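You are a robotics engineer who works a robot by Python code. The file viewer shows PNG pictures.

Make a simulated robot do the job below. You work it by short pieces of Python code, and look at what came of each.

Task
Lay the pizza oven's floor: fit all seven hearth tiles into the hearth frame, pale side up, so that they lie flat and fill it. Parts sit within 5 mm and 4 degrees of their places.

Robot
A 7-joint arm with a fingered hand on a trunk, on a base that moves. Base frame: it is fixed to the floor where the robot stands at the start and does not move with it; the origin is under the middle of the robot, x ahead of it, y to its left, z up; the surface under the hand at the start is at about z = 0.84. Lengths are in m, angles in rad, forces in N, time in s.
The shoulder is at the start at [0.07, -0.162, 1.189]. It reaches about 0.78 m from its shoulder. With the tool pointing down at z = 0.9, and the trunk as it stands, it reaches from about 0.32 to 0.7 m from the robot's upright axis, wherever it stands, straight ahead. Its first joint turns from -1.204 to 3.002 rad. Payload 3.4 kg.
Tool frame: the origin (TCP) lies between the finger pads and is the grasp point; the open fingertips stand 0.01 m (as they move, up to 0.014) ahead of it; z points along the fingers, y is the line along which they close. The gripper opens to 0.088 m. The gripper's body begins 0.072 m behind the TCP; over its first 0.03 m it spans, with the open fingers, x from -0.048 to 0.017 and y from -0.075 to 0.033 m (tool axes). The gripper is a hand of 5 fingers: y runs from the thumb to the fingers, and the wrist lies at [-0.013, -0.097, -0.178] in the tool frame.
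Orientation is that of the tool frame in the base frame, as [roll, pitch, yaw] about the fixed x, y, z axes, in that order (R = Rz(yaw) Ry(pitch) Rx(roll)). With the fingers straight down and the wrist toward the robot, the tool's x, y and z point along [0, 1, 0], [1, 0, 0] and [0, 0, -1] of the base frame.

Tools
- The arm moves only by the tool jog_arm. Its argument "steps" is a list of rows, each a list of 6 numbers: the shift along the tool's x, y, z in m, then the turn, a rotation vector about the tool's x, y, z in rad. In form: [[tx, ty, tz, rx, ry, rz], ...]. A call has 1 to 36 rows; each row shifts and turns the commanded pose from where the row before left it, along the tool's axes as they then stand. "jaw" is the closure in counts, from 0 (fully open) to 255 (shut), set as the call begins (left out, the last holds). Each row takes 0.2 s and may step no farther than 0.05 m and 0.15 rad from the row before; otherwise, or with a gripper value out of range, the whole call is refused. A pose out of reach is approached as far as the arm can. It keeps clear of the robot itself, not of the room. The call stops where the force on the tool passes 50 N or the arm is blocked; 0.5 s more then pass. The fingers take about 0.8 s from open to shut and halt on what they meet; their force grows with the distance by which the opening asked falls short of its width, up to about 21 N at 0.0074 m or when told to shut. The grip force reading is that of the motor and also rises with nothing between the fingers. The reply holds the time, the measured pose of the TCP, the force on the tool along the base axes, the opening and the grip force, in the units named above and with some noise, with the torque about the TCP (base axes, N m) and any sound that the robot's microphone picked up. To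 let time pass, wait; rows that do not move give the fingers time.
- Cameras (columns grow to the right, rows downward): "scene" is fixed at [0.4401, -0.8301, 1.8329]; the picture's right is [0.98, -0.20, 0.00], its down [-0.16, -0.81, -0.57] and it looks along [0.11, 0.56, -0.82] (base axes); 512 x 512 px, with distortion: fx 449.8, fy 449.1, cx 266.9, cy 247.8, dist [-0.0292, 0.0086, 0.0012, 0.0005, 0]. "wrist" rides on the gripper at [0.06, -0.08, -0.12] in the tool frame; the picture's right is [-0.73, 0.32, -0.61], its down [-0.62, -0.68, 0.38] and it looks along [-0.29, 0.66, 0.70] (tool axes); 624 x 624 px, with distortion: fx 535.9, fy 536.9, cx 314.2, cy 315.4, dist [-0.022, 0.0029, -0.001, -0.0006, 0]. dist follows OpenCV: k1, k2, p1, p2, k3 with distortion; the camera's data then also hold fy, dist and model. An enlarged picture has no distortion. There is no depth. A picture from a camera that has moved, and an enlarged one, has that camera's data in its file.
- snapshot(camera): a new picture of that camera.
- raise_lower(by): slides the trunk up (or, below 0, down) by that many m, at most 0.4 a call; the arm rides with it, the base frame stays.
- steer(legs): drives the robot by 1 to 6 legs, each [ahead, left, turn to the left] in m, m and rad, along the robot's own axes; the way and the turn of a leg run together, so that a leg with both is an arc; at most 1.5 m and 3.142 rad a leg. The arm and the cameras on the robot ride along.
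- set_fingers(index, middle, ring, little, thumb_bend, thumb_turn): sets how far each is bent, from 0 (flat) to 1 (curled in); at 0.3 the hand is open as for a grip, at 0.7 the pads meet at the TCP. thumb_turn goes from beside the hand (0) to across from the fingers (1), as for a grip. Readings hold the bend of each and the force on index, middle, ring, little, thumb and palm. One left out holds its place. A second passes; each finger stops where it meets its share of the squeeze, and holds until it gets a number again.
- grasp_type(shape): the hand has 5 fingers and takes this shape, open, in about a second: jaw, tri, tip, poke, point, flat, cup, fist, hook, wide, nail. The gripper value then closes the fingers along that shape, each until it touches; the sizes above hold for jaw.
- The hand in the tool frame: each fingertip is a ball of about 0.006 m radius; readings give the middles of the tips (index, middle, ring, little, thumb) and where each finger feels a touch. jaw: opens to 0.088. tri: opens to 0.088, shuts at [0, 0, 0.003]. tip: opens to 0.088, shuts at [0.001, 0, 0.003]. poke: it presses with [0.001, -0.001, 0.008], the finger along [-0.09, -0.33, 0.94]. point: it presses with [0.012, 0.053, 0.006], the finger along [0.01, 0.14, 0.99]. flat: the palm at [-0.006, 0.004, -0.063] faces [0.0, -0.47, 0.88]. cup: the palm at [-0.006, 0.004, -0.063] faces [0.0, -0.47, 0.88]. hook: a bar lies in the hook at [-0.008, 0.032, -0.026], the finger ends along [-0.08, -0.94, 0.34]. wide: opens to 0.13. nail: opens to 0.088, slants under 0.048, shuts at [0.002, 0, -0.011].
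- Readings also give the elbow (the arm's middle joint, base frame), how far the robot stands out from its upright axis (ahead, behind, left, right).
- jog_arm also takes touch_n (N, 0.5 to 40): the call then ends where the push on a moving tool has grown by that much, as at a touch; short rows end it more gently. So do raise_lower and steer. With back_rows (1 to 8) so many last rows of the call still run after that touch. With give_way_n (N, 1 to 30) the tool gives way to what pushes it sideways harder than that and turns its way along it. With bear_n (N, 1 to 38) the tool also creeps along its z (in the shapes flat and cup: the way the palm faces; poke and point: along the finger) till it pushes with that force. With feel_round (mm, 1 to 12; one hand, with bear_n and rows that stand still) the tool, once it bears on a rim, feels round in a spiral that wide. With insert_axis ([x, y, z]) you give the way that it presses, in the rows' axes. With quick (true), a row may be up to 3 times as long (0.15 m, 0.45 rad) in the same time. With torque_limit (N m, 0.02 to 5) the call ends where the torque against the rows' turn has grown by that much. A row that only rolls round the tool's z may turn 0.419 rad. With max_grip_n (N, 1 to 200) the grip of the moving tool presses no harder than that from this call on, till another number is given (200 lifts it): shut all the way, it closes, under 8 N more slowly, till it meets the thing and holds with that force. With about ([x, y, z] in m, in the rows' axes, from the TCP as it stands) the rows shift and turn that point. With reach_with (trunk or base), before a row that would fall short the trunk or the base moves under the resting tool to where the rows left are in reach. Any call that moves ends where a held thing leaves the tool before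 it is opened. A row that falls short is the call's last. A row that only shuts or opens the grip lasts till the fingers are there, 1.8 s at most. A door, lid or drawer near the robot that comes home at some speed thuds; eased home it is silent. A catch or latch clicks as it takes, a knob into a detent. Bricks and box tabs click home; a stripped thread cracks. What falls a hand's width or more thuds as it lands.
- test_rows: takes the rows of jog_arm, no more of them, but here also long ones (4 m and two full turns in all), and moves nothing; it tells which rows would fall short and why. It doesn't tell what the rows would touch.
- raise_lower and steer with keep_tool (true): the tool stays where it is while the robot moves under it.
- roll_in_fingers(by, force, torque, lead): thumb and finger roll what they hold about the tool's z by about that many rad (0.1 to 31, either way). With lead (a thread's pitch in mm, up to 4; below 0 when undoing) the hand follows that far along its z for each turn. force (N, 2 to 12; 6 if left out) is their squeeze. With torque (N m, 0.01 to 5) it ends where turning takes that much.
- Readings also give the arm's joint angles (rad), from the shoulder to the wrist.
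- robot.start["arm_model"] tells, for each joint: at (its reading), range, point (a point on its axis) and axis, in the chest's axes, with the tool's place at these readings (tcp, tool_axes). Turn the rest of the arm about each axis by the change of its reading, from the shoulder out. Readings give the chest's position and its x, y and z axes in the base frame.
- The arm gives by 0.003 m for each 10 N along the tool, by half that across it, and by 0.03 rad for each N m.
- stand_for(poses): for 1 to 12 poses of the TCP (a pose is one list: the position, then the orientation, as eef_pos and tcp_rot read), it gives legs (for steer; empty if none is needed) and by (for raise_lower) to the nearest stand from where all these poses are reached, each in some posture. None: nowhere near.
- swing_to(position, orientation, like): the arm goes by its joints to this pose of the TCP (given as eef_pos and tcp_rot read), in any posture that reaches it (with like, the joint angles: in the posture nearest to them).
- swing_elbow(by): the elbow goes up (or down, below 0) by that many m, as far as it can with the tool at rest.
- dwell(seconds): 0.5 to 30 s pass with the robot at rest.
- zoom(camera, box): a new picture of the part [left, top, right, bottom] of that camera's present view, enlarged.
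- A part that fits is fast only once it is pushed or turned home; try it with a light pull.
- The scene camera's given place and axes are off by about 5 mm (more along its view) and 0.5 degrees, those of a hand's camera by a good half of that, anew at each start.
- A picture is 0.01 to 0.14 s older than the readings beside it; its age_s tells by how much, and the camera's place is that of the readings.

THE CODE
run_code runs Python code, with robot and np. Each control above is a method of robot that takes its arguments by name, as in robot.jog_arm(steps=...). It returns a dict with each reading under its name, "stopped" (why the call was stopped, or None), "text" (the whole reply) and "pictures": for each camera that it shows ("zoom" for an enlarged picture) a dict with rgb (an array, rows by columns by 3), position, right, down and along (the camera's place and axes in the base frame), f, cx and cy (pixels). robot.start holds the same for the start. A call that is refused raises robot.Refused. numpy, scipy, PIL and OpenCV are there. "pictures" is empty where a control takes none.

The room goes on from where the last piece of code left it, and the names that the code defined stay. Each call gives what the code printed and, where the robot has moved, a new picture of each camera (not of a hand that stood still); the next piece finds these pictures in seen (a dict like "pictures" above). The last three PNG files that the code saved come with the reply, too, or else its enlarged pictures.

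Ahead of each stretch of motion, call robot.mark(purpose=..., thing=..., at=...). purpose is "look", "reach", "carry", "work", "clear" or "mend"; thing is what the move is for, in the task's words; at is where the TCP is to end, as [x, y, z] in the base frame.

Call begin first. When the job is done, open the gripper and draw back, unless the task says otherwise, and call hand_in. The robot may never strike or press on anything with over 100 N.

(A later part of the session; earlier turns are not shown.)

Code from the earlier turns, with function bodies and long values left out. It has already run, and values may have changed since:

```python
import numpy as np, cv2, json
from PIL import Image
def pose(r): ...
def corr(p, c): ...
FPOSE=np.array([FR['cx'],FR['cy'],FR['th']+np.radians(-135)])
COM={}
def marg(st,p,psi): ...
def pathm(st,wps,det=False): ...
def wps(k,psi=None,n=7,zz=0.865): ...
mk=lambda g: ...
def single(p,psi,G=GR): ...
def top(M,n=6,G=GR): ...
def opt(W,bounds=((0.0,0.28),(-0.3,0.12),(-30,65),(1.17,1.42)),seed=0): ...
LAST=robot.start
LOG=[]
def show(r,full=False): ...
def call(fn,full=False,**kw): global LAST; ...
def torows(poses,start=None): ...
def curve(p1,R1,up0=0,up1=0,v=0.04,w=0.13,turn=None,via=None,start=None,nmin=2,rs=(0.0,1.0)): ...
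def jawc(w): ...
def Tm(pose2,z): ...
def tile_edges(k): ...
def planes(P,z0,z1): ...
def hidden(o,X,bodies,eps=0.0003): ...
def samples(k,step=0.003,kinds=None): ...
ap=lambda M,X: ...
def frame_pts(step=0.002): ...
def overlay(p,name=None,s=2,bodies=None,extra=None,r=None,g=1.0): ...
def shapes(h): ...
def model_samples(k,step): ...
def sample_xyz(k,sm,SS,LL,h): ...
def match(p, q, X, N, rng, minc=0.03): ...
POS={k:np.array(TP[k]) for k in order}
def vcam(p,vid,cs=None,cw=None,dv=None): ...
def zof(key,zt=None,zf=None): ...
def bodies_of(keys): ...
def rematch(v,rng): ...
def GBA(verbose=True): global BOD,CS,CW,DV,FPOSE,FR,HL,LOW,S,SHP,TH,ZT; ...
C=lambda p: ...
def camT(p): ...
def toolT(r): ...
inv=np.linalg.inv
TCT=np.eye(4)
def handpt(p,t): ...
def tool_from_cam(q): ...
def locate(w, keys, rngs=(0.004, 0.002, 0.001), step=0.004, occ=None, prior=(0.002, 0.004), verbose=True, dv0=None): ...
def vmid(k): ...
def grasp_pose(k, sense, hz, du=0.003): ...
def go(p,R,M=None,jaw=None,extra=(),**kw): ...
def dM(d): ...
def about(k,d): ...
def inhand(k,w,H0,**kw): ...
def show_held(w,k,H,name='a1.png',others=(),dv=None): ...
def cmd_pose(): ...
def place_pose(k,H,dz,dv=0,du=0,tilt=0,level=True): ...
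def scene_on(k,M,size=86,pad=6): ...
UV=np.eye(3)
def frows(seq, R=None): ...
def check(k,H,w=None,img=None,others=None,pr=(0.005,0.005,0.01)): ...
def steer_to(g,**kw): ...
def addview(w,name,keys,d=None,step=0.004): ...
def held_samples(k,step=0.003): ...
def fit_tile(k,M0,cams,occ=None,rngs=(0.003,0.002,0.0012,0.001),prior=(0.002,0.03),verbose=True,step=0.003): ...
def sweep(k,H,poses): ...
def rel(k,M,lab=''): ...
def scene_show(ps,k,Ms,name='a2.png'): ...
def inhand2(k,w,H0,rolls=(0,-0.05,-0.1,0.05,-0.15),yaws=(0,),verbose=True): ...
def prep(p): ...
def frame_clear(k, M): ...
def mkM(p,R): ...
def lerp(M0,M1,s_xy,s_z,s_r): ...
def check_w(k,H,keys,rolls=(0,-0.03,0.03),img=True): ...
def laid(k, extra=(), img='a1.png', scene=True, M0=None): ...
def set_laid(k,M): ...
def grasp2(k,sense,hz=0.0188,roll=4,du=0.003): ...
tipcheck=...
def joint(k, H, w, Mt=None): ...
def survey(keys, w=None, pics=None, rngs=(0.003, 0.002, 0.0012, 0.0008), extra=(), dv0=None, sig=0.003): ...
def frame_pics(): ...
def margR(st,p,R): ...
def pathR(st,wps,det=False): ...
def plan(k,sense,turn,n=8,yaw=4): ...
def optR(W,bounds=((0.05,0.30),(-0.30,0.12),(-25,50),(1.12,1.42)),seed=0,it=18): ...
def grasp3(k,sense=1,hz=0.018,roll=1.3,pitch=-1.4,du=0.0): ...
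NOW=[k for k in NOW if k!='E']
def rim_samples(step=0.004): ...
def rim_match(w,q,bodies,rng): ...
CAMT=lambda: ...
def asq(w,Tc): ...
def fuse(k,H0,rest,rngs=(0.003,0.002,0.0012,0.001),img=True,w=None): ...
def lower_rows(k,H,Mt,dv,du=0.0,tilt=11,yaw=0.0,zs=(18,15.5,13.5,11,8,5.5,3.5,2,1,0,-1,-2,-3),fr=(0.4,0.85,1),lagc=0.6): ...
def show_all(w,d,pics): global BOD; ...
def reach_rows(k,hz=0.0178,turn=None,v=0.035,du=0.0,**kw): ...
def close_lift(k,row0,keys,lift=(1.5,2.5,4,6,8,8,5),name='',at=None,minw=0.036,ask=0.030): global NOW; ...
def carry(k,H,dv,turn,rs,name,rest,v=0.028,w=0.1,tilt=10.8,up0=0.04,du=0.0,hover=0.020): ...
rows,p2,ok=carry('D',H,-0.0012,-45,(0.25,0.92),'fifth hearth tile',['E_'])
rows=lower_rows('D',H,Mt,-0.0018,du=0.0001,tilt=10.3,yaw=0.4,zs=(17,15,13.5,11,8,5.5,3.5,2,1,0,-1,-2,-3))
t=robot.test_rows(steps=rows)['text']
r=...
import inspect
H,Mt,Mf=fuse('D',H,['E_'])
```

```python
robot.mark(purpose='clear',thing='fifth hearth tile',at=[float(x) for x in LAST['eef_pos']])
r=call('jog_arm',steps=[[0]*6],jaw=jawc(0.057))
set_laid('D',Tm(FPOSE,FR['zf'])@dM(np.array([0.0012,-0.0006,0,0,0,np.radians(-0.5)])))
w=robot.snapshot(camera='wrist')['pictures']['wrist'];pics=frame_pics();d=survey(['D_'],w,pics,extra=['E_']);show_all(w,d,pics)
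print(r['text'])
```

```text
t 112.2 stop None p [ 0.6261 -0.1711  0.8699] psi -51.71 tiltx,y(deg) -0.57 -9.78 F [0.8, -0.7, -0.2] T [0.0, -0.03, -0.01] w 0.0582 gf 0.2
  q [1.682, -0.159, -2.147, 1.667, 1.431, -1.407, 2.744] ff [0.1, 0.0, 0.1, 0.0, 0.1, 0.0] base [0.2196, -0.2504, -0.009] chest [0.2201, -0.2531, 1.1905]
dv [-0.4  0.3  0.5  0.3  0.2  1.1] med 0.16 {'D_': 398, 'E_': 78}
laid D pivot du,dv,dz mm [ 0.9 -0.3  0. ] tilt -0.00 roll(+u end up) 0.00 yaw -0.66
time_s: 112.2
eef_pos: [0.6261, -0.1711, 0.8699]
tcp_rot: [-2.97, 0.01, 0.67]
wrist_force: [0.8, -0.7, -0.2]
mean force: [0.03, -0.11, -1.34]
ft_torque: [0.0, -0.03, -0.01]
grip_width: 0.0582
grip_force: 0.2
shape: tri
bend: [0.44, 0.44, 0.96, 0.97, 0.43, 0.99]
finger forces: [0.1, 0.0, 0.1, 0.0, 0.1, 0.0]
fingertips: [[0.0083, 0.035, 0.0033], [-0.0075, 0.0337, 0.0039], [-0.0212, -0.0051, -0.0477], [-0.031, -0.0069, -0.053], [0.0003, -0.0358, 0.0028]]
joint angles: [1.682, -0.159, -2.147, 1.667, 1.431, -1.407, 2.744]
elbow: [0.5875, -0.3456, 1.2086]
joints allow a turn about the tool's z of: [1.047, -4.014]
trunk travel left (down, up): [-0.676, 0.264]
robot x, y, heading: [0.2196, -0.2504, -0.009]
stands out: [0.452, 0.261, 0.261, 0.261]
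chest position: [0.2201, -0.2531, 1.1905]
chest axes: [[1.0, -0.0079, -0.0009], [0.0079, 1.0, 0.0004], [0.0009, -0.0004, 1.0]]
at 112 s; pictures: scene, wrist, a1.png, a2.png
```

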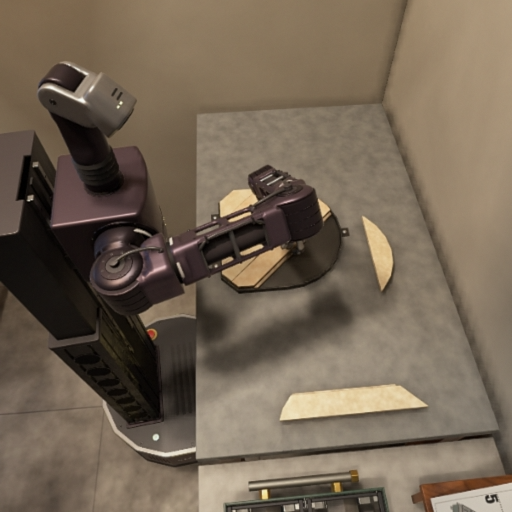

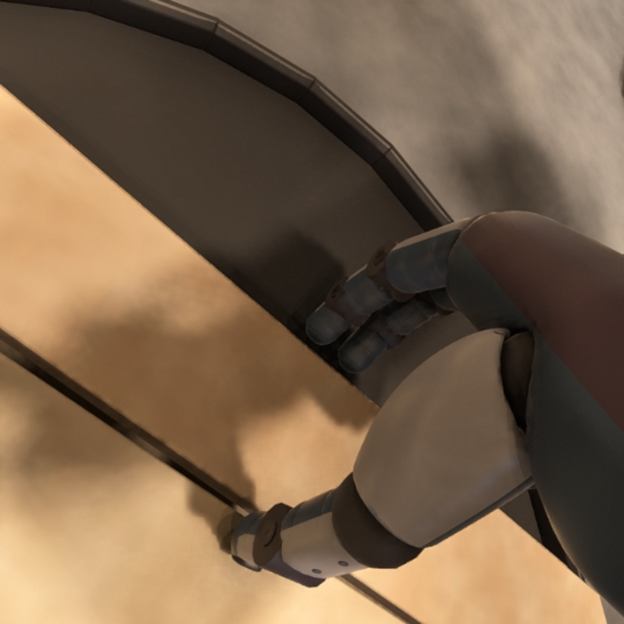

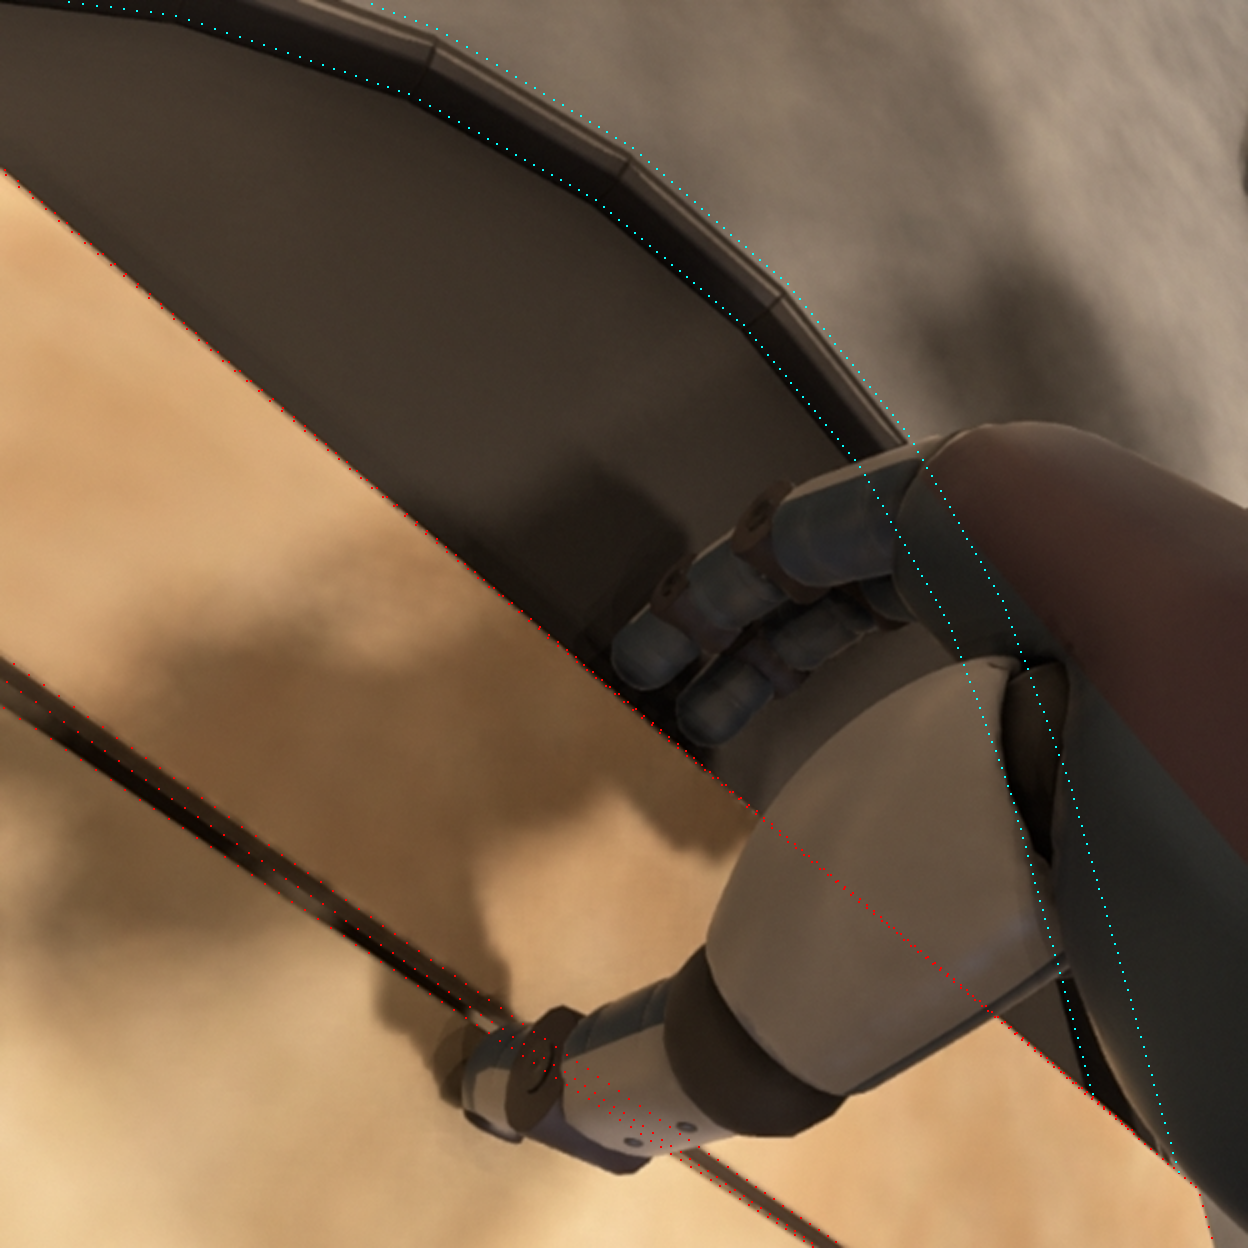

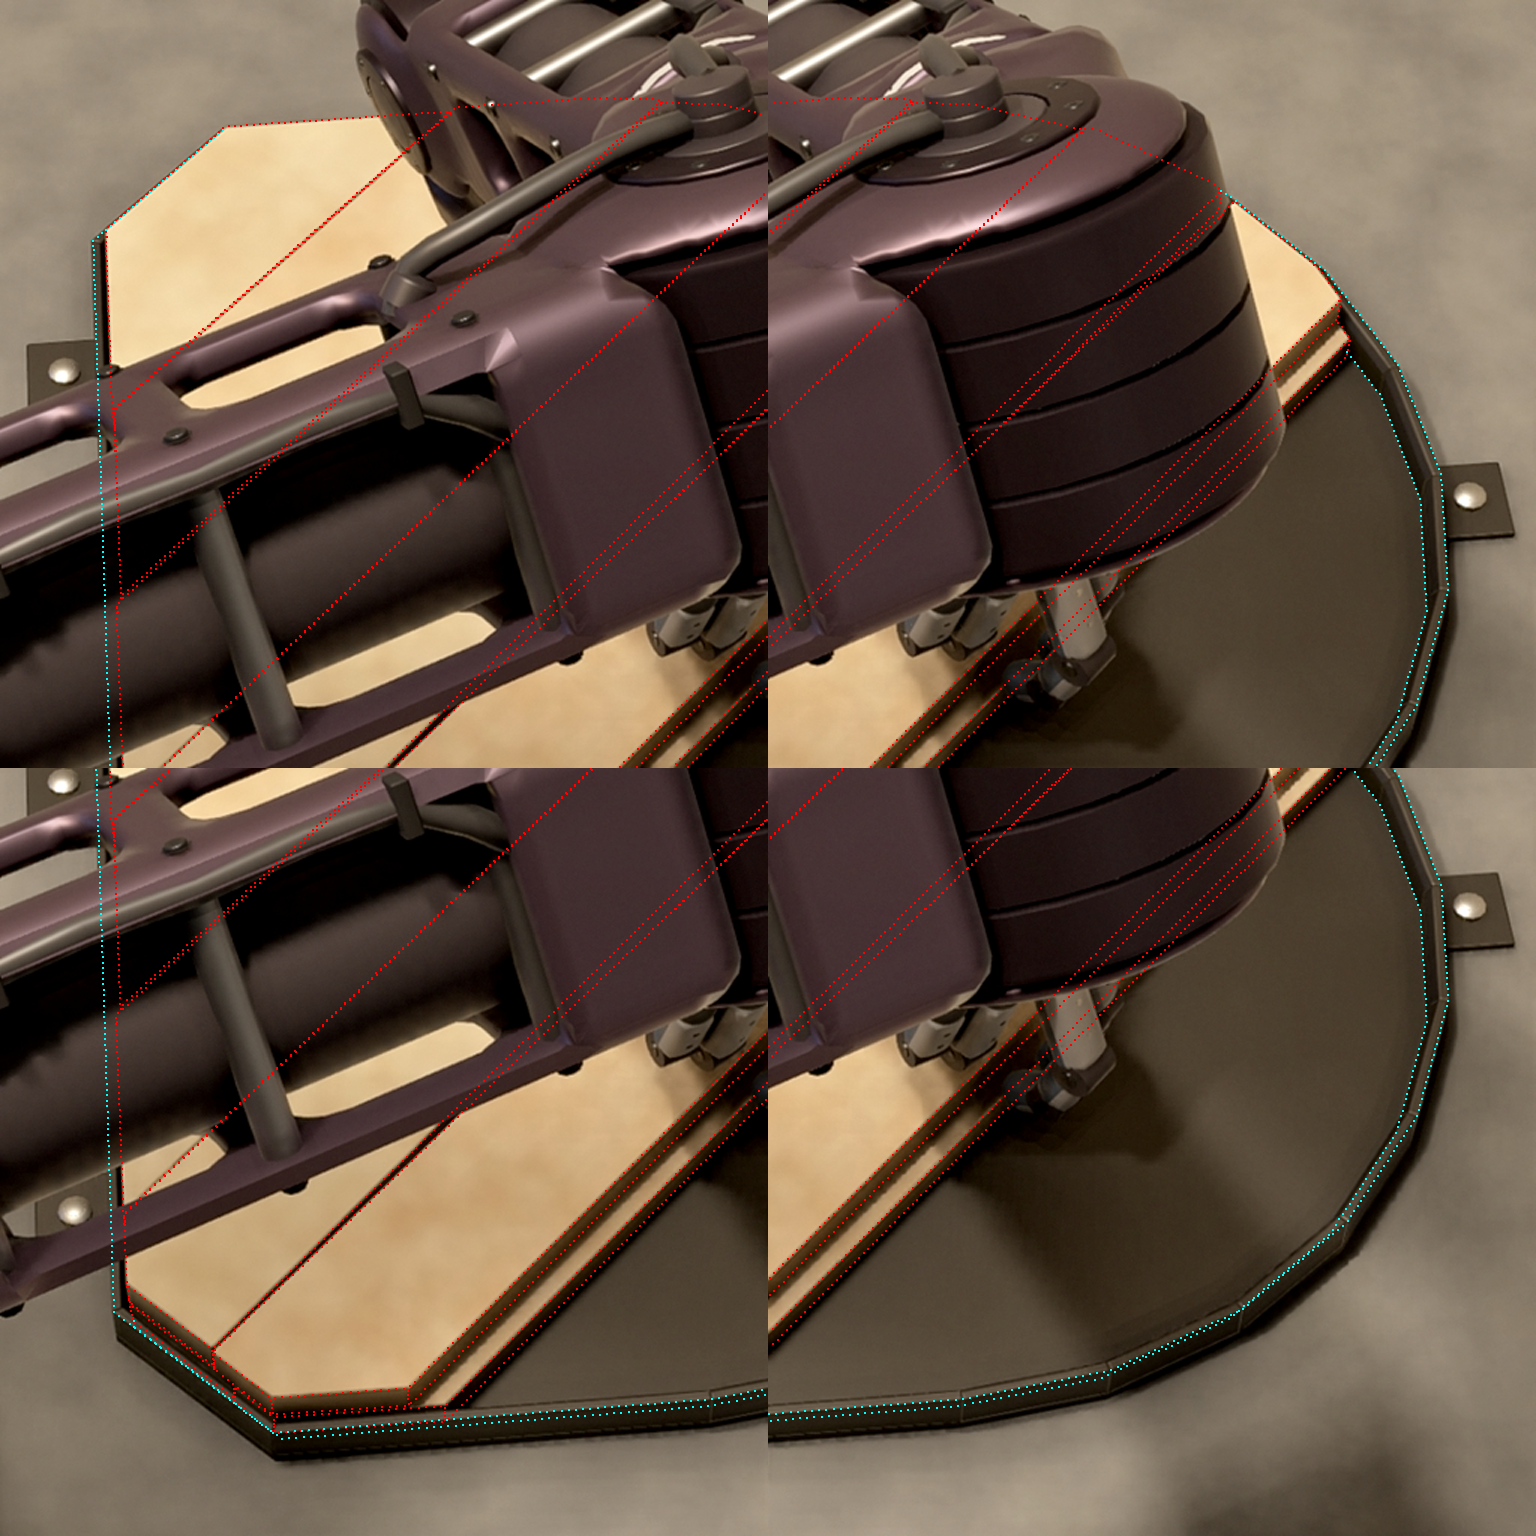

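```python
B=Tm(POS['D_'],FR['zf']);f=np.array(LAST['fingertips'])
Mv=camT(corr(w,CW+d))@inv(CAMT())
for lab,Mx in (('vision',Mv),('reading',toolT(LAST)),('camera',camT(w)@inv(TCT))):
    X=ap(inv(B)@Mx,f);print(lab,np.round((X[[0,1,4]]-[COM['D'][0],vmid('D')+0.0245,0])*1000,1).tolist())
for i,(fn,kw,r) in enumerate(LOG[-16:]):
    print(i,fn,{k:v for k,v in kw.items() if k!='steps'},len(kw.get('steps',[])),r['time_s'],r['eef_pos'],r['wrist_force'],r['stopped'],r['finger forces'],r['fingertips'][:2])
```

```text
vision [[-6.4, 13.5, 14.3], [9.4, 12.2, 14.0], [2.0, -56.1, 26.8]]
reading [[-9.0, 13.7, 14.0], [6.8, 12.4, 13.8], [-0.7, -55.9, 26.7]]
camera [[-6.5, 13.6, 15.0], [9.3, 12.3, 14.7], [1.9, -56.0, 27.6]]
0 set_fingers {'index': 0.62, 'middle': 0.62, 'ring': 0.62, 'thumb_bend': 0.62} 0 73.5 [0.6891, -0.4481, 0.8637] [-0.5, 1.3, 3.7] None [5.9, 7.2, 4.5, 0.1, 14.7, 0.1] [[0.0061, 0.0282, 0.0044], [-0.01, 0.029, 0.0058]]
1 jog_arm {} 6 75.2 [0.6901, -0.4471, 0.8958] [-0.9, 1.6, -0.7] stopped in row 6: the held thing left the tool; the commanded pose is now the measured one [0.0, 0.1, 0.0, 0.1, 0.1, 0.1] [[0.0059, 0.0189, 0.0042], [-0.0101, 0.0199, 0.0049]]
2 grasp_type {'shape': 'tri'} 0 76.1 [0.6899, -0.4471, 0.8956] [0.2, -0.5, 0.0] None [0.0, 0.1, 0.0, 0.0, 0.1, 0.0] [[0.007, 0.0461, 0.0038], [-0.0076, 0.0492, 0.0034]]
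3 jog_arm {'jaw': 67} 8 78.5 [0.6928, -0.4424, 0.8624] [-1.1, 0.4, 0.3] None [0.0, 0.1, 0.0, 0.1, 0.0, 0.1] [[0.0074, 0.0431, 0.0029], [-0.0072, 0.038, 0.003]]
4 jog_arm {'jaw': 168} 6 80.2 [0.6914, -0.4432, 0.8596] [2.4, 1.0, 1.8] None [10.3, 12.6, 0.1, 0.0, 20.2, 0.0] [[0.0065, 0.0289, 0.0033], [-0.0075, 0.0286, 0.0033]]
5 jog_arm {} 6 81.7 [0.6916, -0.443, 0.8784] [0.1, -0.4, -8.2] None [9.2, 11.1, 0.1, 0.1, 20.2, 0.0] [[0.0066, 0.028, 0.0036], [-0.0076, 0.028, 0.0027]]
6 jog_arm {} 28 87.8 [0.594, -0.1337, 0.8915] [-0.2, -0.6, -8.3] None [9.6, 11.5, 0.1, 0.0, 19.8, 0.0] [[0.0066, 0.028, 0.0036], [-0.0076, 0.028, 0.0027]]
7 jog_arm {'touch_n': 4} 13 90.8 [0.5933, -0.132, 0.8708] [0.3, 0.5, -6.2] stopped in row 13: the force on the tool changed by as much as was asked; the commanded pose now lies on the row's line, as far along as the tool got [10.2, 11.5, 0.0, 0.0, 20.4, 0.0] [[0.0066, 0.028, 0.0036], [-0.0067, 0.0282, 0.0043]]
8 jog_arm {'jaw': 90} 1 92.2 [0.5931, -0.132, 0.8705] [1.3, 0.5, 0.5] None [0.1, 0.0, 0.1, 0.1, 0.1, 0.0] [[0.0067, 0.034, 0.0032], [-0.0069, 0.0346, 0.0039]]
9 jog_arm {'touch_n': 8} 8 94.1 [0.5862, -0.1229, 0.8708] [3.5, -2.7, -1.0] None [2.3, 2.1, 0.1, 0.0, 0.0, 0.1] [[0.0079, 0.0359, 0.0029], [-0.006, 0.0356, 0.0034]]
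10 jog_arm {'jaw': 67} 22 98.6 [0.9353, -0.344, 0.8595] [0.0, 0.1, -0.2] None [0.0, 0.0, 0.0, 0.1, 0.0, 0.0] [[0.008, 0.0382, 0.0031], [-0.0083, 0.0377, 0.004]]
11 jog_arm {'jaw': 168} 6 100.5 [0.9364, -0.3435, 0.8604] [-1.6, -1.7, -0.2] None [8.9, 10.1, 0.0, 0.0, 20.7, 0.0] [[0.0085, 0.0262, 0.003], [-0.0078, 0.0289, 0.0041]]
12 jog_arm {} 7 103.0 [0.9369, -0.3429, 0.8949] [-0.6, 0.1, -6.5] None [10.5, 8.6, 0.0, 0.0, 19.1, 0.0] [[0.0068, 0.0269, 0.0036], [-0.0072, 0.0281, 0.0045]]
13 jog_arm {} 17 107.5 [0.6266, -0.1709, 0.8902] [-0.3, -0.4, -7.8] None [10.7, 8.5, 0.1, 0.1, 17.8, 0.1] [[0.0082, 0.027, 0.0024], [-0.0072, 0.0281, 0.0045]]
14 jog_arm {'touch_n': 4} 13 110.8 [0.6262, -0.171, 0.8703] [-0.7, 0.3, -6.4] stopped in row 13: the force on the tool changed by as much as was asked; the commanded pose now lies on the row's line, as far along as the tool got [11.5, 9.2, 0.0, 0.1, 19.6, 0.0] [[0.0082, 0.027, 0.0024], [-0.0079, 0.0261, 0.0033]]
15 jog_arm {'jaw': 90} 1 112.2 [0.6261, -0.1711, 0.8699] [0.8, -0.7, -0.2] None [0.1, 0.0, 0.1, 0.0, 0.1, 0.0] [[0.0083, 0.035, 0.0033], [-0.0075, 0.0337, 0.0039]]
at 112 s; pictures: none, as the robot has not moved
```

```python
p0=pose(LAST)[0];tgt=p0+UV@np.array([0,-0.0128,0.0013])
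robot.mark(purpose='work',thing='fifth hearth tile',at=[float(x) for x in tgt])
r=call('jog_arm',steps=frows([(0,-3,0.7),(0,-3,0.6),(0,-2,0),(0,-1.5,0),(0,-1.2,0),(0,-1.1,0),(0,-1,0)]),touch_n=8)
print(r['fingertips'],r.get('touch'),np.round(UV.T@(pose(r)[0]-p0)*1000,1))
set_laid('D',Tm(FPOSE,FR['zf'])@dM(np.array([0.0009,-0.0025,0,0,0,np.radians(-0.2)])))
w=robot.snapshot(camera='wrist')['pictures']['wrist'];pics=frame_pics();d=survey(['D_'],w,pics,extra=['E_']);show_all(w,d,pics)
```

```text
t 113.8 stop None p [ 0.6177 -0.1617  0.8727] psi -51.83 tiltx,y(deg) -0.57 -9.78 F [2.8, -2.7, 0.4] T [-0.05, -0.02, 0.02] w 0.0588 gf 0.0
  q [1.688, -0.199, -2.147, 1.656, 1.454, -1.407, 2.765] ff [1.9, 1.9, 0.1, 0.0, 0.0, 0.0] base [0.2197, -0.2505, -0.009] chest [0.2212, -0.2523, 1.1905]
[[0.0082, 0.0363, 0.0029], [-0.0077, 0.0367, 0.0028], [-0.021, -0.0046, -0.0465], [-0.0305, -0.0075, -0.052], [0.0003, -0.0358, 0.0028]] [[0.0072, 0.0306, 0.0042], [-0.0075, 0.032, 0.0041], None, None, None] [  0.7 -12.6   2.8]
dv [ 0.1 -0.1  0.  -0.1 -0.2  0.3] med 0.18 {'D_': 436, 'E_': 110}
laid D pivot du,dv,dz mm [ 0.5 -3.4  0. ] tilt -0.00 roll(+u end up) 0.00 yaw 0.17
at 114 s; pictures: scene, wrist, a1.png, a2.png
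```

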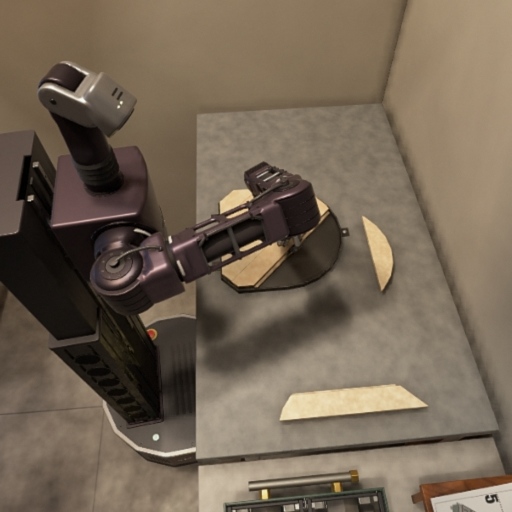

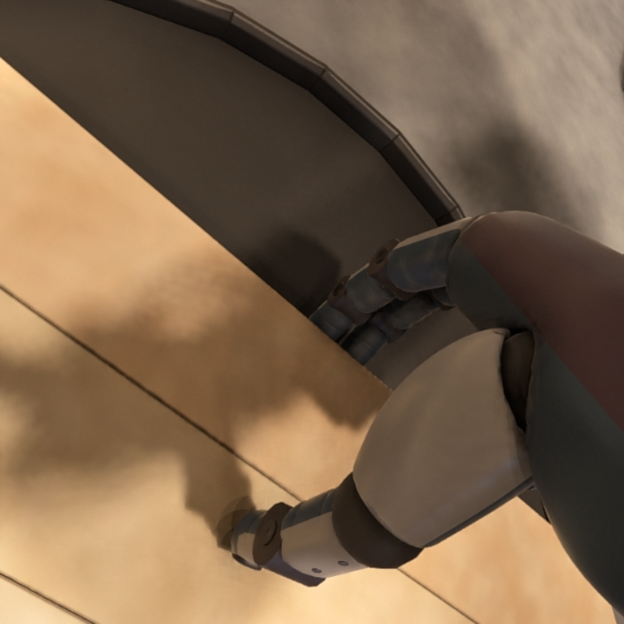

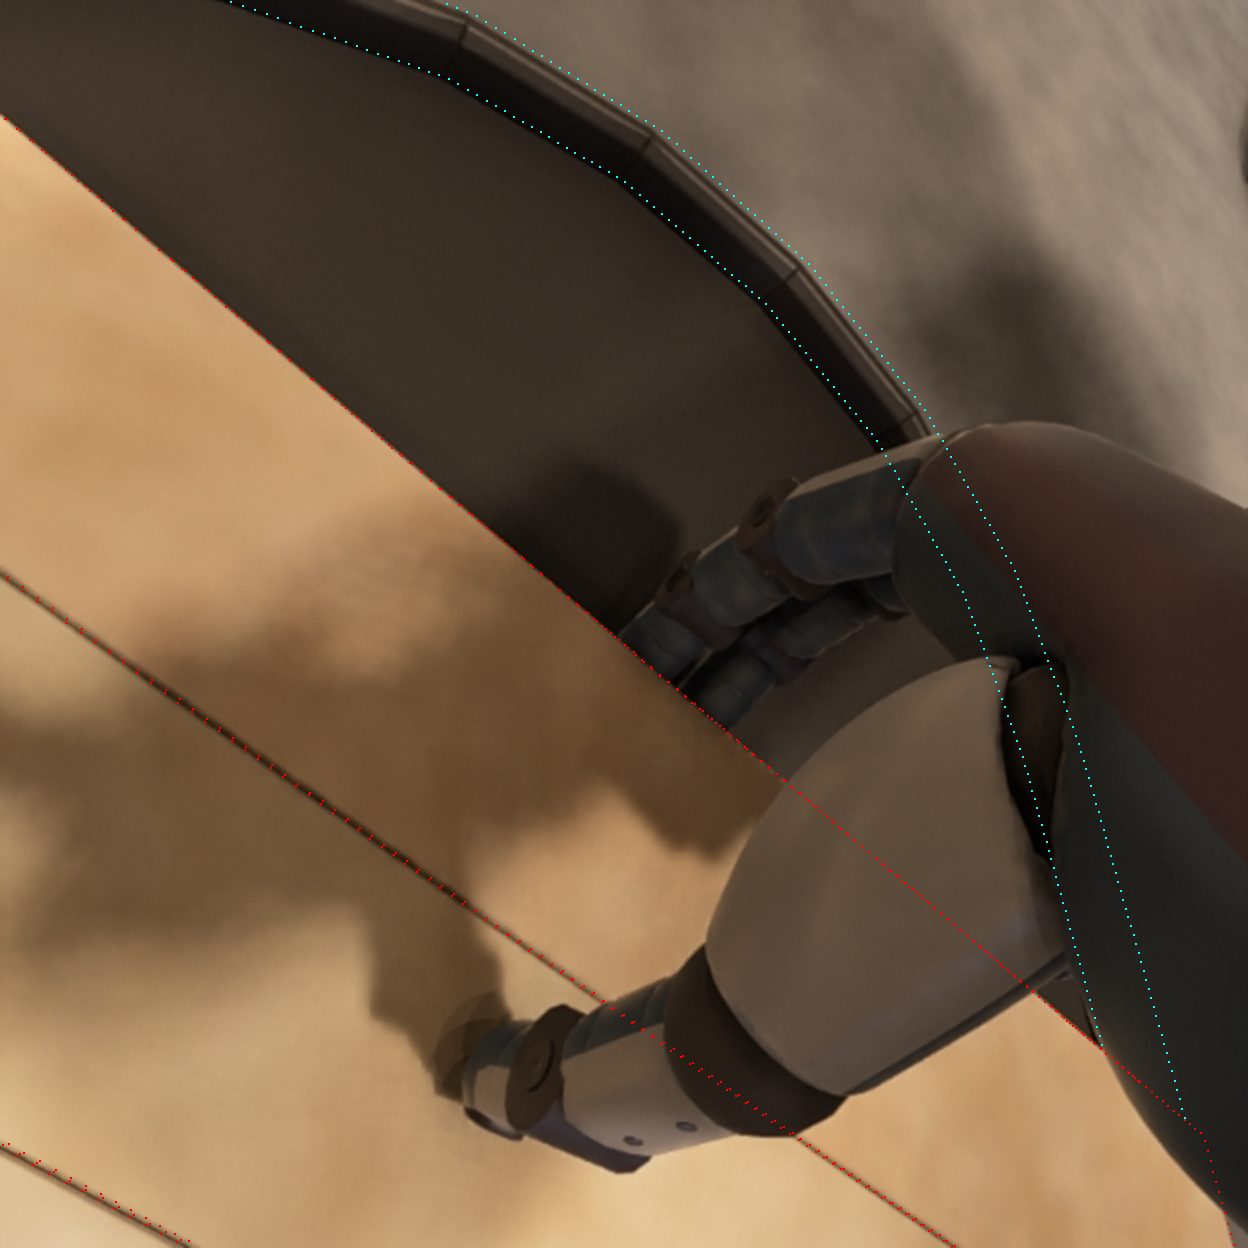

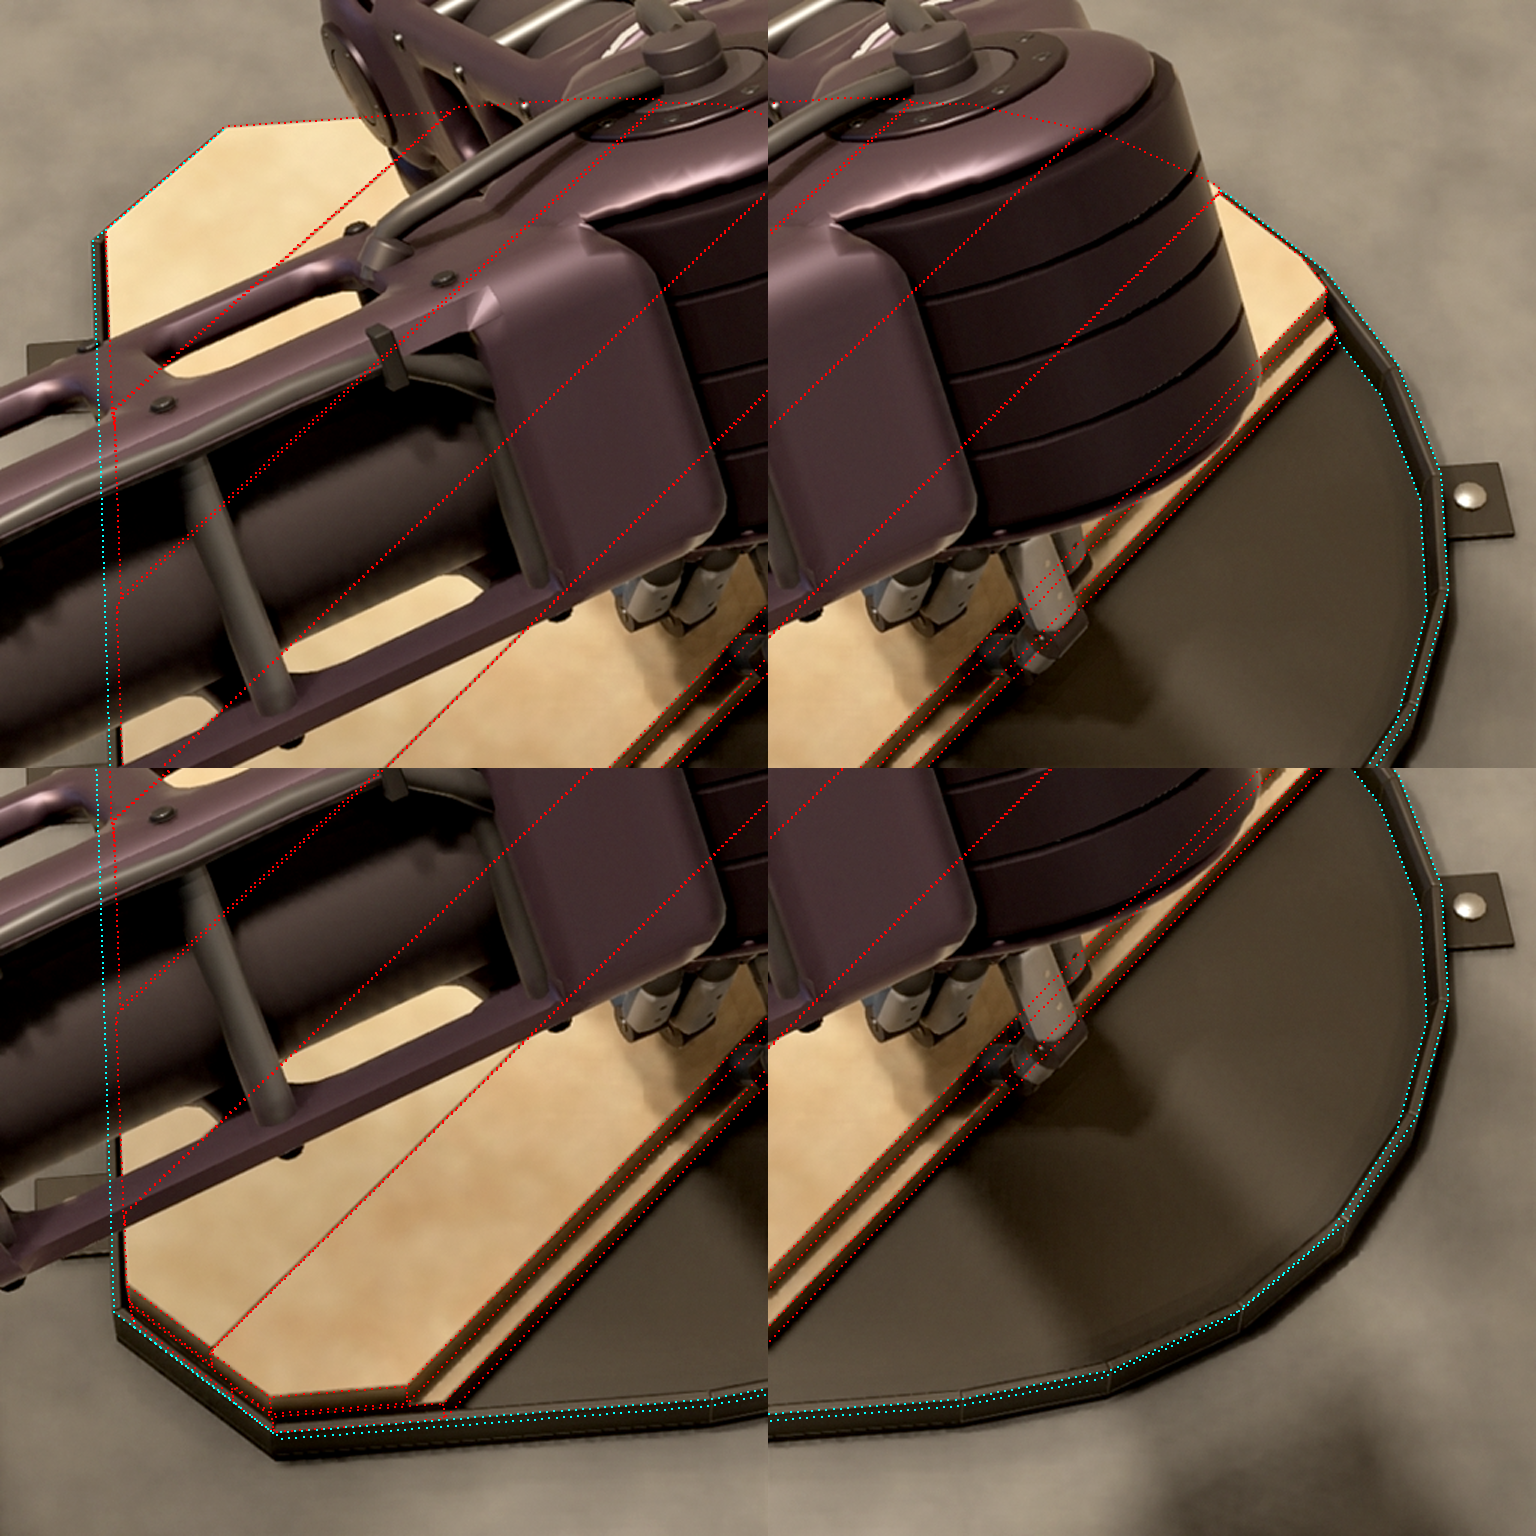

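```python
print(NOW,{k:np.round(v,4) for k,v in POS.items()})
p,R,ps_,rows=reach_rows('G',hz=0.0190,turn=np.radians(135))
print(p,len(rows),robot.test_rows(steps=rows)['text'])
print(np.round([np.r_[a,np.degrees(np.arctan2(b[1,1],b[0,1]))] for a,b in ps_],3))
```

```text
['G', 'C', 'F_', 'B_', 'A_', 'E_', 'D_'] {'F': array([ 0.2331, -0.46  ,  1.4603]), 'B': array([0.8552, 0.0238, 1.4623]), 'A': array([ 0.7435,  0.0562, -3.3296]), 'E': array([ 0.6753, -0.4204, -0.1124]), 'D': array([ 0.9074, -0.3234, -1.678 ]), 'G': array([ 0.6529, -0.6788, -0.1081]), 'C': array([ 0.7307, -0.2264, -1.6835]), 'F_': array([ 0.6173, -0.1333, -2.4655]), 'B_': array([ 0.618 , -0.1318, -2.4644]), 'A_': array([ 0.6165, -0.1328, -2.4635]), 'F0': array([ 0.6186, -0.1334, -2.4576]), 'B0': array([ 0.6195, -0.1328, -2.4595]), 'F1': array([ 0.6173, -0.1333, -2.4655]), 'B1': array([ 0.618 , -0.1318, -2.4644]), 'A1': array([ 0.6165, -0.1328, -2.4635]), 'E0': array([ 0.6751, -0.4271, -0.0476]), 'E_': array([ 0.6167, -0.1314, -2.4634]), 'D_': array([ 0.6153, -0.1314, -2.4638])}
[ 0.6658 -0.5992  0.8617] 31 every row is in reach
fingertips at the last pose, as now bent (base frame): [[0.661, -0.563, 0.862], [0.676, -0.565, 0.862], [0.686, -0.608, 0.911], [0.696, -0.611, 0.915], [0.661, -0.635, 0.86]]
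[[  0.619  -0.163   0.872 -51.826]
 [  0.621  -0.165   0.875 -51.826]
 [  0.622  -0.167   0.884 -51.826]
 [  0.624  -0.189   0.903 -47.587]
 [  0.626  -0.209   0.908 -40.989]
 [  0.628  -0.228   0.912 -34.393]
 [  0.63   -0.246   0.915 -27.797]
 [  0.632  -0.263   0.917 -21.203]
 [  0.633  -0.28    0.919 -14.609]
 [  0.635  -0.298   0.921  -8.016]
 [  0.637  -0.315   0.922  -1.424]
 [  0.639  -0.332   0.923   5.167]
 [  0.64   -0.349   0.924  11.758]
 [  0.642  -0.366   0.924  18.347]
 [  0.644  -0.384   0.925  24.935]
 [  0.646  -0.402   0.925  31.523]
 [  0.648  -0.42    0.925  38.11 ]
 [  0.649  -0.438   0.924  44.696]
 [  0.651  -0.457   0.923  51.281]
 [  0.653  -0.476   0.922  57.865]
 [  0.655  -0.496   0.921  64.448]
 [  0.658  -0.518   0.919  71.031]
 [  0.66   -0.542   0.915  77.612]
 [  0.663  -0.574   0.908  83.338]
 [  0.665  -0.595   0.898  83.791]
 [  0.666  -0.599   0.887  83.791]
 [  0.666  -0.599   0.878  83.791]
 [  0.666  -0.599   0.87   83.791]
 [  0.666  -0.599   0.865  83.791]
 [  0.666  -0.599   0.862  83.791]
 [  0.666  -0.599   0.862  83.791]]
at 114 s; pictures: scene, wrist
```

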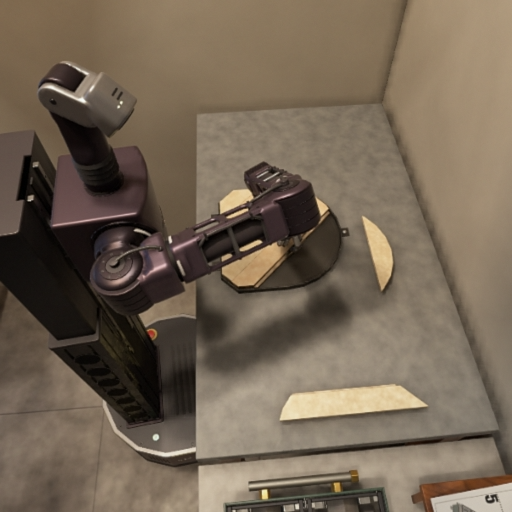

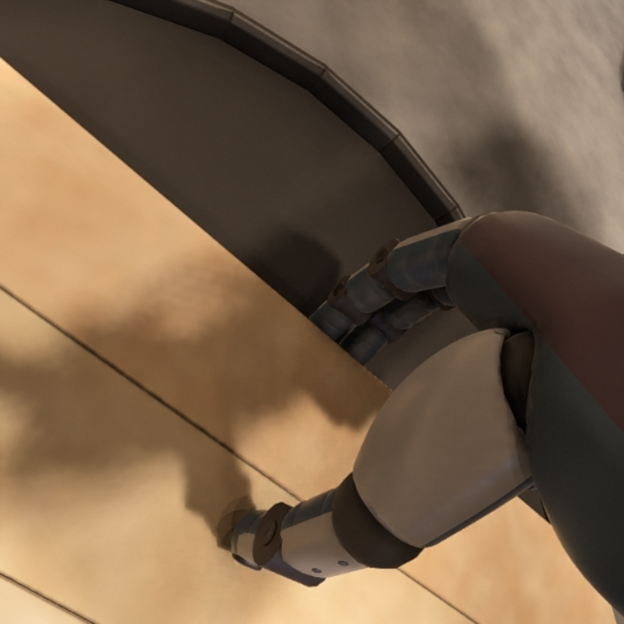

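```python
z1=robot.zoom(camera='scene',box=[190,340,362,512])['pictures']['zoom'];z2=robot.zoom(camera='scene',box=[340,340,512,512])['pictures']['zoom']
Image.fromarray(np.hstack([z1['rgb'],z2['rgb']])).resize((1600,800),Image.LANCZOS).save('a1.png')
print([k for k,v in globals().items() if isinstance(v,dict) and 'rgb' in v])
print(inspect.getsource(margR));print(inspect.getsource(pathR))
```

```text
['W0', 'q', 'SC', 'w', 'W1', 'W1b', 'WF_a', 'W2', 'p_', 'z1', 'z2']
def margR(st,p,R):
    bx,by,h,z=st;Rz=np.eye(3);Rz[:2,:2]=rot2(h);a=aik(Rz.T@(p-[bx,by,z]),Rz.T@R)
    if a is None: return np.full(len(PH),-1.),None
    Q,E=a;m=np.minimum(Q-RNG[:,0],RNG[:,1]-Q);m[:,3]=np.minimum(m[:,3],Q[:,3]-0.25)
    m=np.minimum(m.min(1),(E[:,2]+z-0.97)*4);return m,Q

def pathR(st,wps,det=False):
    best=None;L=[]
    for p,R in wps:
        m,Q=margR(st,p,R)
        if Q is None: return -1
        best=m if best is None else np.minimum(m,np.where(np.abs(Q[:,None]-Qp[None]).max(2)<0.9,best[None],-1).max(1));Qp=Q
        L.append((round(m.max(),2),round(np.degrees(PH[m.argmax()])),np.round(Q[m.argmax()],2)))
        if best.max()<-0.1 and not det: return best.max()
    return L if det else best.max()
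at 114 s; pictures: a1.png
```

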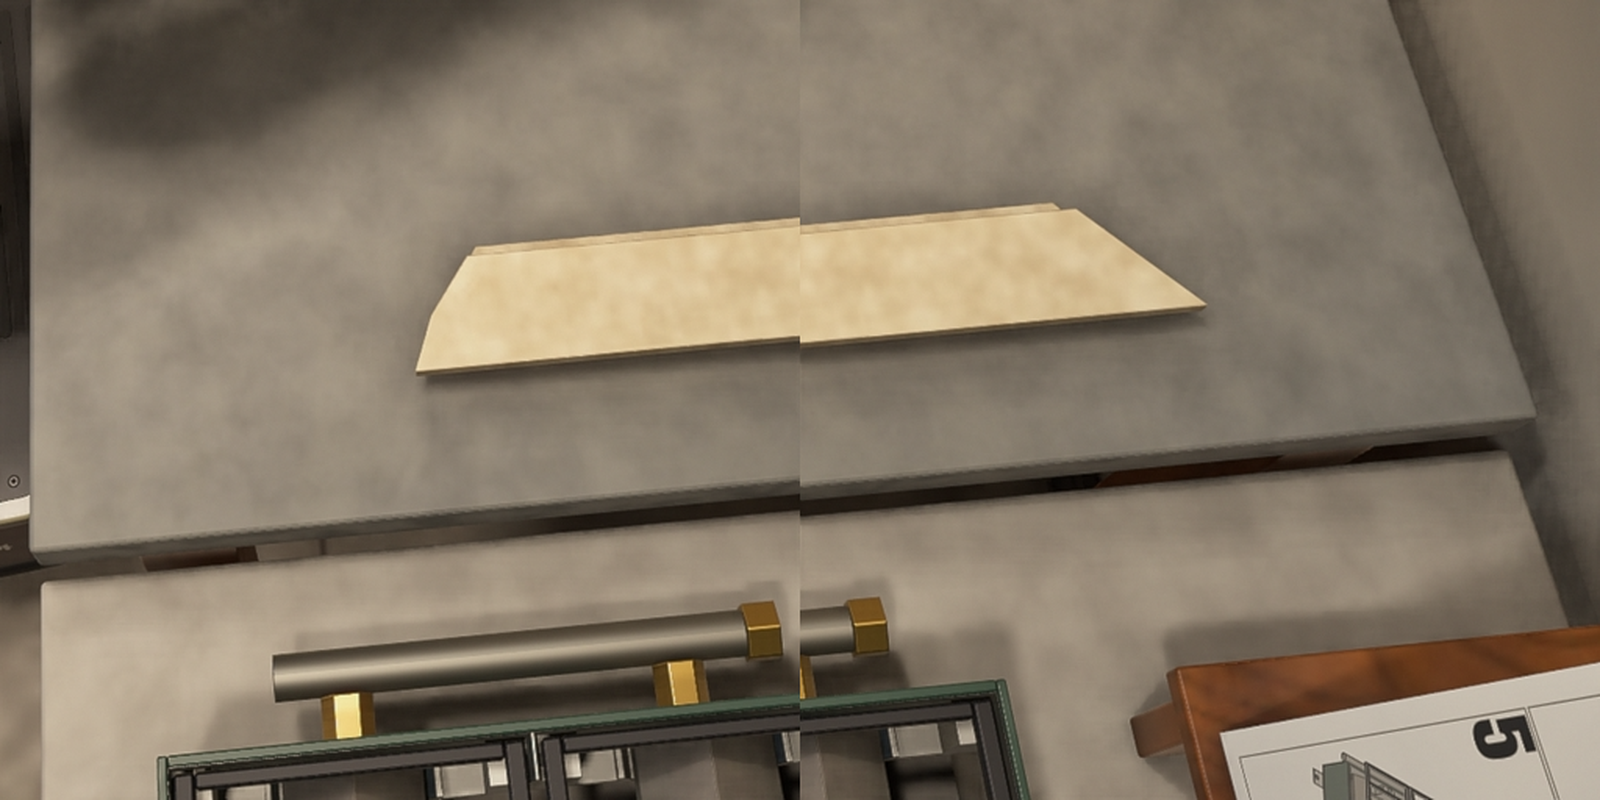

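```python
p,R,ps_,rows=reach_rows('G',hz=0.0190,turn=np.radians(135))
robot.mark(purpose='reach',thing='sixth hearth tile',at=[float(x) for x in p])
r=call('jog_arm',steps=rows,jaw=jawc(0.065));print(r['fingertips'],r['elbow'])
w,M,d=tipcheck('G',['G'])
```

```text
t 120.2 stop None p [ 0.6644 -0.6003  0.8633] psi 83.58 tiltx,y(deg) 1.09 1.29 F [0.7, 0.5, -0.7] T [0.01, 0.0, 0.0] w 0.0659 gf 0.0
  q [1.491, 1.143, -2.018, 1.244, 2.475, -1.093, -1.761] ff [0.0, 0.0, 0.0, 0.0, 0.1, 0.0] base [0.2196, -0.2504, -0.009] chest [0.2198, -0.2547, 1.1878]
[[0.0069, 0.0384, 0.0043], [-0.0086, 0.0379, 0.0035], [-0.021, -0.0046, -0.0465], [-0.0305, -0.0075, -0.052], [0.0002, -0.0388, 0.0032]] [0.439, -0.6865, 1.1651]
locate dv [ 0.  -0.1  0.7 -1.8  0.6  2.8] n {'G': 33} med 0.11 sd [1.1 1.2 1.1 4.  3.7 2.7] tool [ 0.6645 -0.6001  0.8645]
vision depth of tips mm [  1.5   1.  -47.7 -53.    2.3] top centre in tool [-1.3  1.   1.8] yaw 0.24
reading depth of tips mm [  2.7   2.3 -46.5 -51.8   3.5] top centre in tool [-1.3  1.3  0.6] yaw 0.23
camera depth of tips mm [  1.    0.6 -48.2 -53.5   1.8] top centre in tool [-1.6  1.3  2.3] yaw 0.06
at 120 s; pictures: scene, wrist
```

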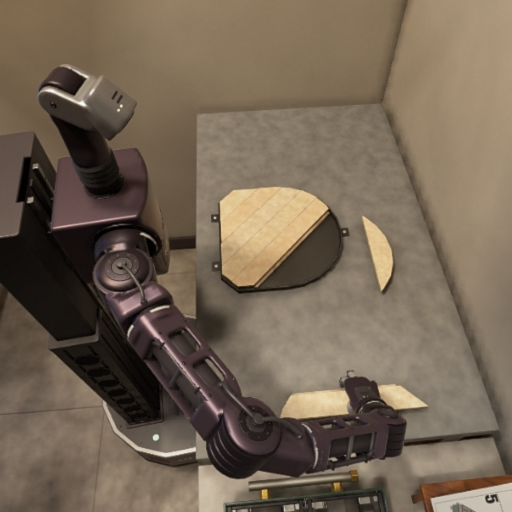

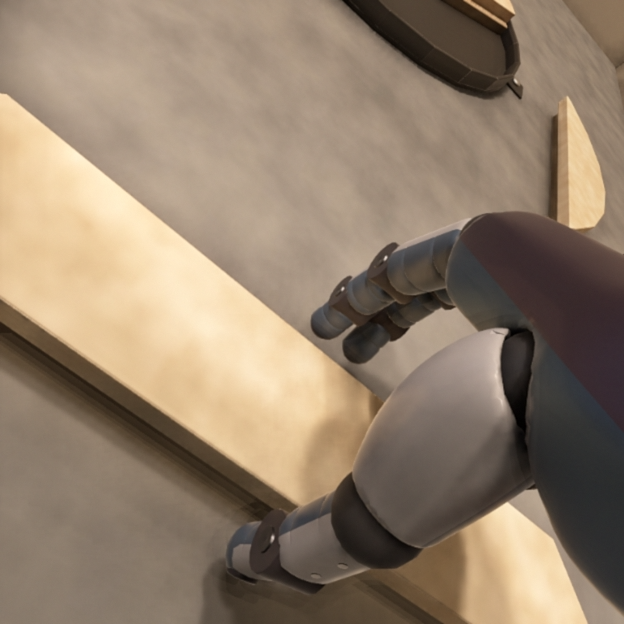

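```python
pics=frame_pics();d_=survey(['F_','B_','A_','E_','D_'],None,pics,sig=0.001)
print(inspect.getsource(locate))
w=robot.snapshot(camera='wrist')['pictures']['wrist'];M,d=locate(w,['G','C']);show_all(w,d,pics)
w,M,d=tipcheck('G',['G','C'])
```

```text
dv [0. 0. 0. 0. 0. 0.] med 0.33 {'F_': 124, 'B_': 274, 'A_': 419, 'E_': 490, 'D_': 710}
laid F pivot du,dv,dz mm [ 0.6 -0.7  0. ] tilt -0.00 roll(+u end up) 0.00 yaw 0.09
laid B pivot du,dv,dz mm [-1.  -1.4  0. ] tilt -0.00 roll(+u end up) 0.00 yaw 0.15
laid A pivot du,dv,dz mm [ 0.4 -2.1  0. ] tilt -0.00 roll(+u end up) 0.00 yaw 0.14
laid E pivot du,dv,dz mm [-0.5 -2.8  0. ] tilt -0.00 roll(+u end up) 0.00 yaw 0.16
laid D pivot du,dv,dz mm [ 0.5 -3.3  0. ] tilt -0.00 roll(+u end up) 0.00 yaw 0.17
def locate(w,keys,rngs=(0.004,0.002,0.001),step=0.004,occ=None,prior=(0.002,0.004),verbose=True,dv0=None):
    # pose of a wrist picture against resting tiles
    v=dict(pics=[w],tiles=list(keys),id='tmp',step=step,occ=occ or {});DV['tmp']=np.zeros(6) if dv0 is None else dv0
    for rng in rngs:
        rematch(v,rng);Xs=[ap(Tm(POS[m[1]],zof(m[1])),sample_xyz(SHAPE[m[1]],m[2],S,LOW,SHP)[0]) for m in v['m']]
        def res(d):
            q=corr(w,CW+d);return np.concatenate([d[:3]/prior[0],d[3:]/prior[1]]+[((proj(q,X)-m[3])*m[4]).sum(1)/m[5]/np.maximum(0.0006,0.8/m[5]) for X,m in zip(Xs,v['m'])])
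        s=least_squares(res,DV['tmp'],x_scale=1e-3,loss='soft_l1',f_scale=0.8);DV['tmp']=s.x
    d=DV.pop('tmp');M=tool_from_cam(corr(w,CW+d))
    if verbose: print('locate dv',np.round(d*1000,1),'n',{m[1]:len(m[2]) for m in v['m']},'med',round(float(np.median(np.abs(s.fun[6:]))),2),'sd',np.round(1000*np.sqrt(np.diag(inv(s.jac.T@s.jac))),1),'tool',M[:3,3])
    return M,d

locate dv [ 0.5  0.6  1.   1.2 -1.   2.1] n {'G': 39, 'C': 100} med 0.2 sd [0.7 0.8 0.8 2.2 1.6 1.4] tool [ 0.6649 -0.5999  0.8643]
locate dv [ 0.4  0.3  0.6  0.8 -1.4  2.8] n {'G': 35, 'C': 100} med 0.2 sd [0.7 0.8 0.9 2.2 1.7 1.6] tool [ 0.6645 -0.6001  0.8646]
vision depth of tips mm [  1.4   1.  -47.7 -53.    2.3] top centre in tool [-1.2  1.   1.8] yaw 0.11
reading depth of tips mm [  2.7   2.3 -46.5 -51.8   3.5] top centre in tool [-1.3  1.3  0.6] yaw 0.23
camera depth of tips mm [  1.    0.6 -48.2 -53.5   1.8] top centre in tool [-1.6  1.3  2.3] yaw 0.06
at 120 s; pictures: a1.png, a2.png
```

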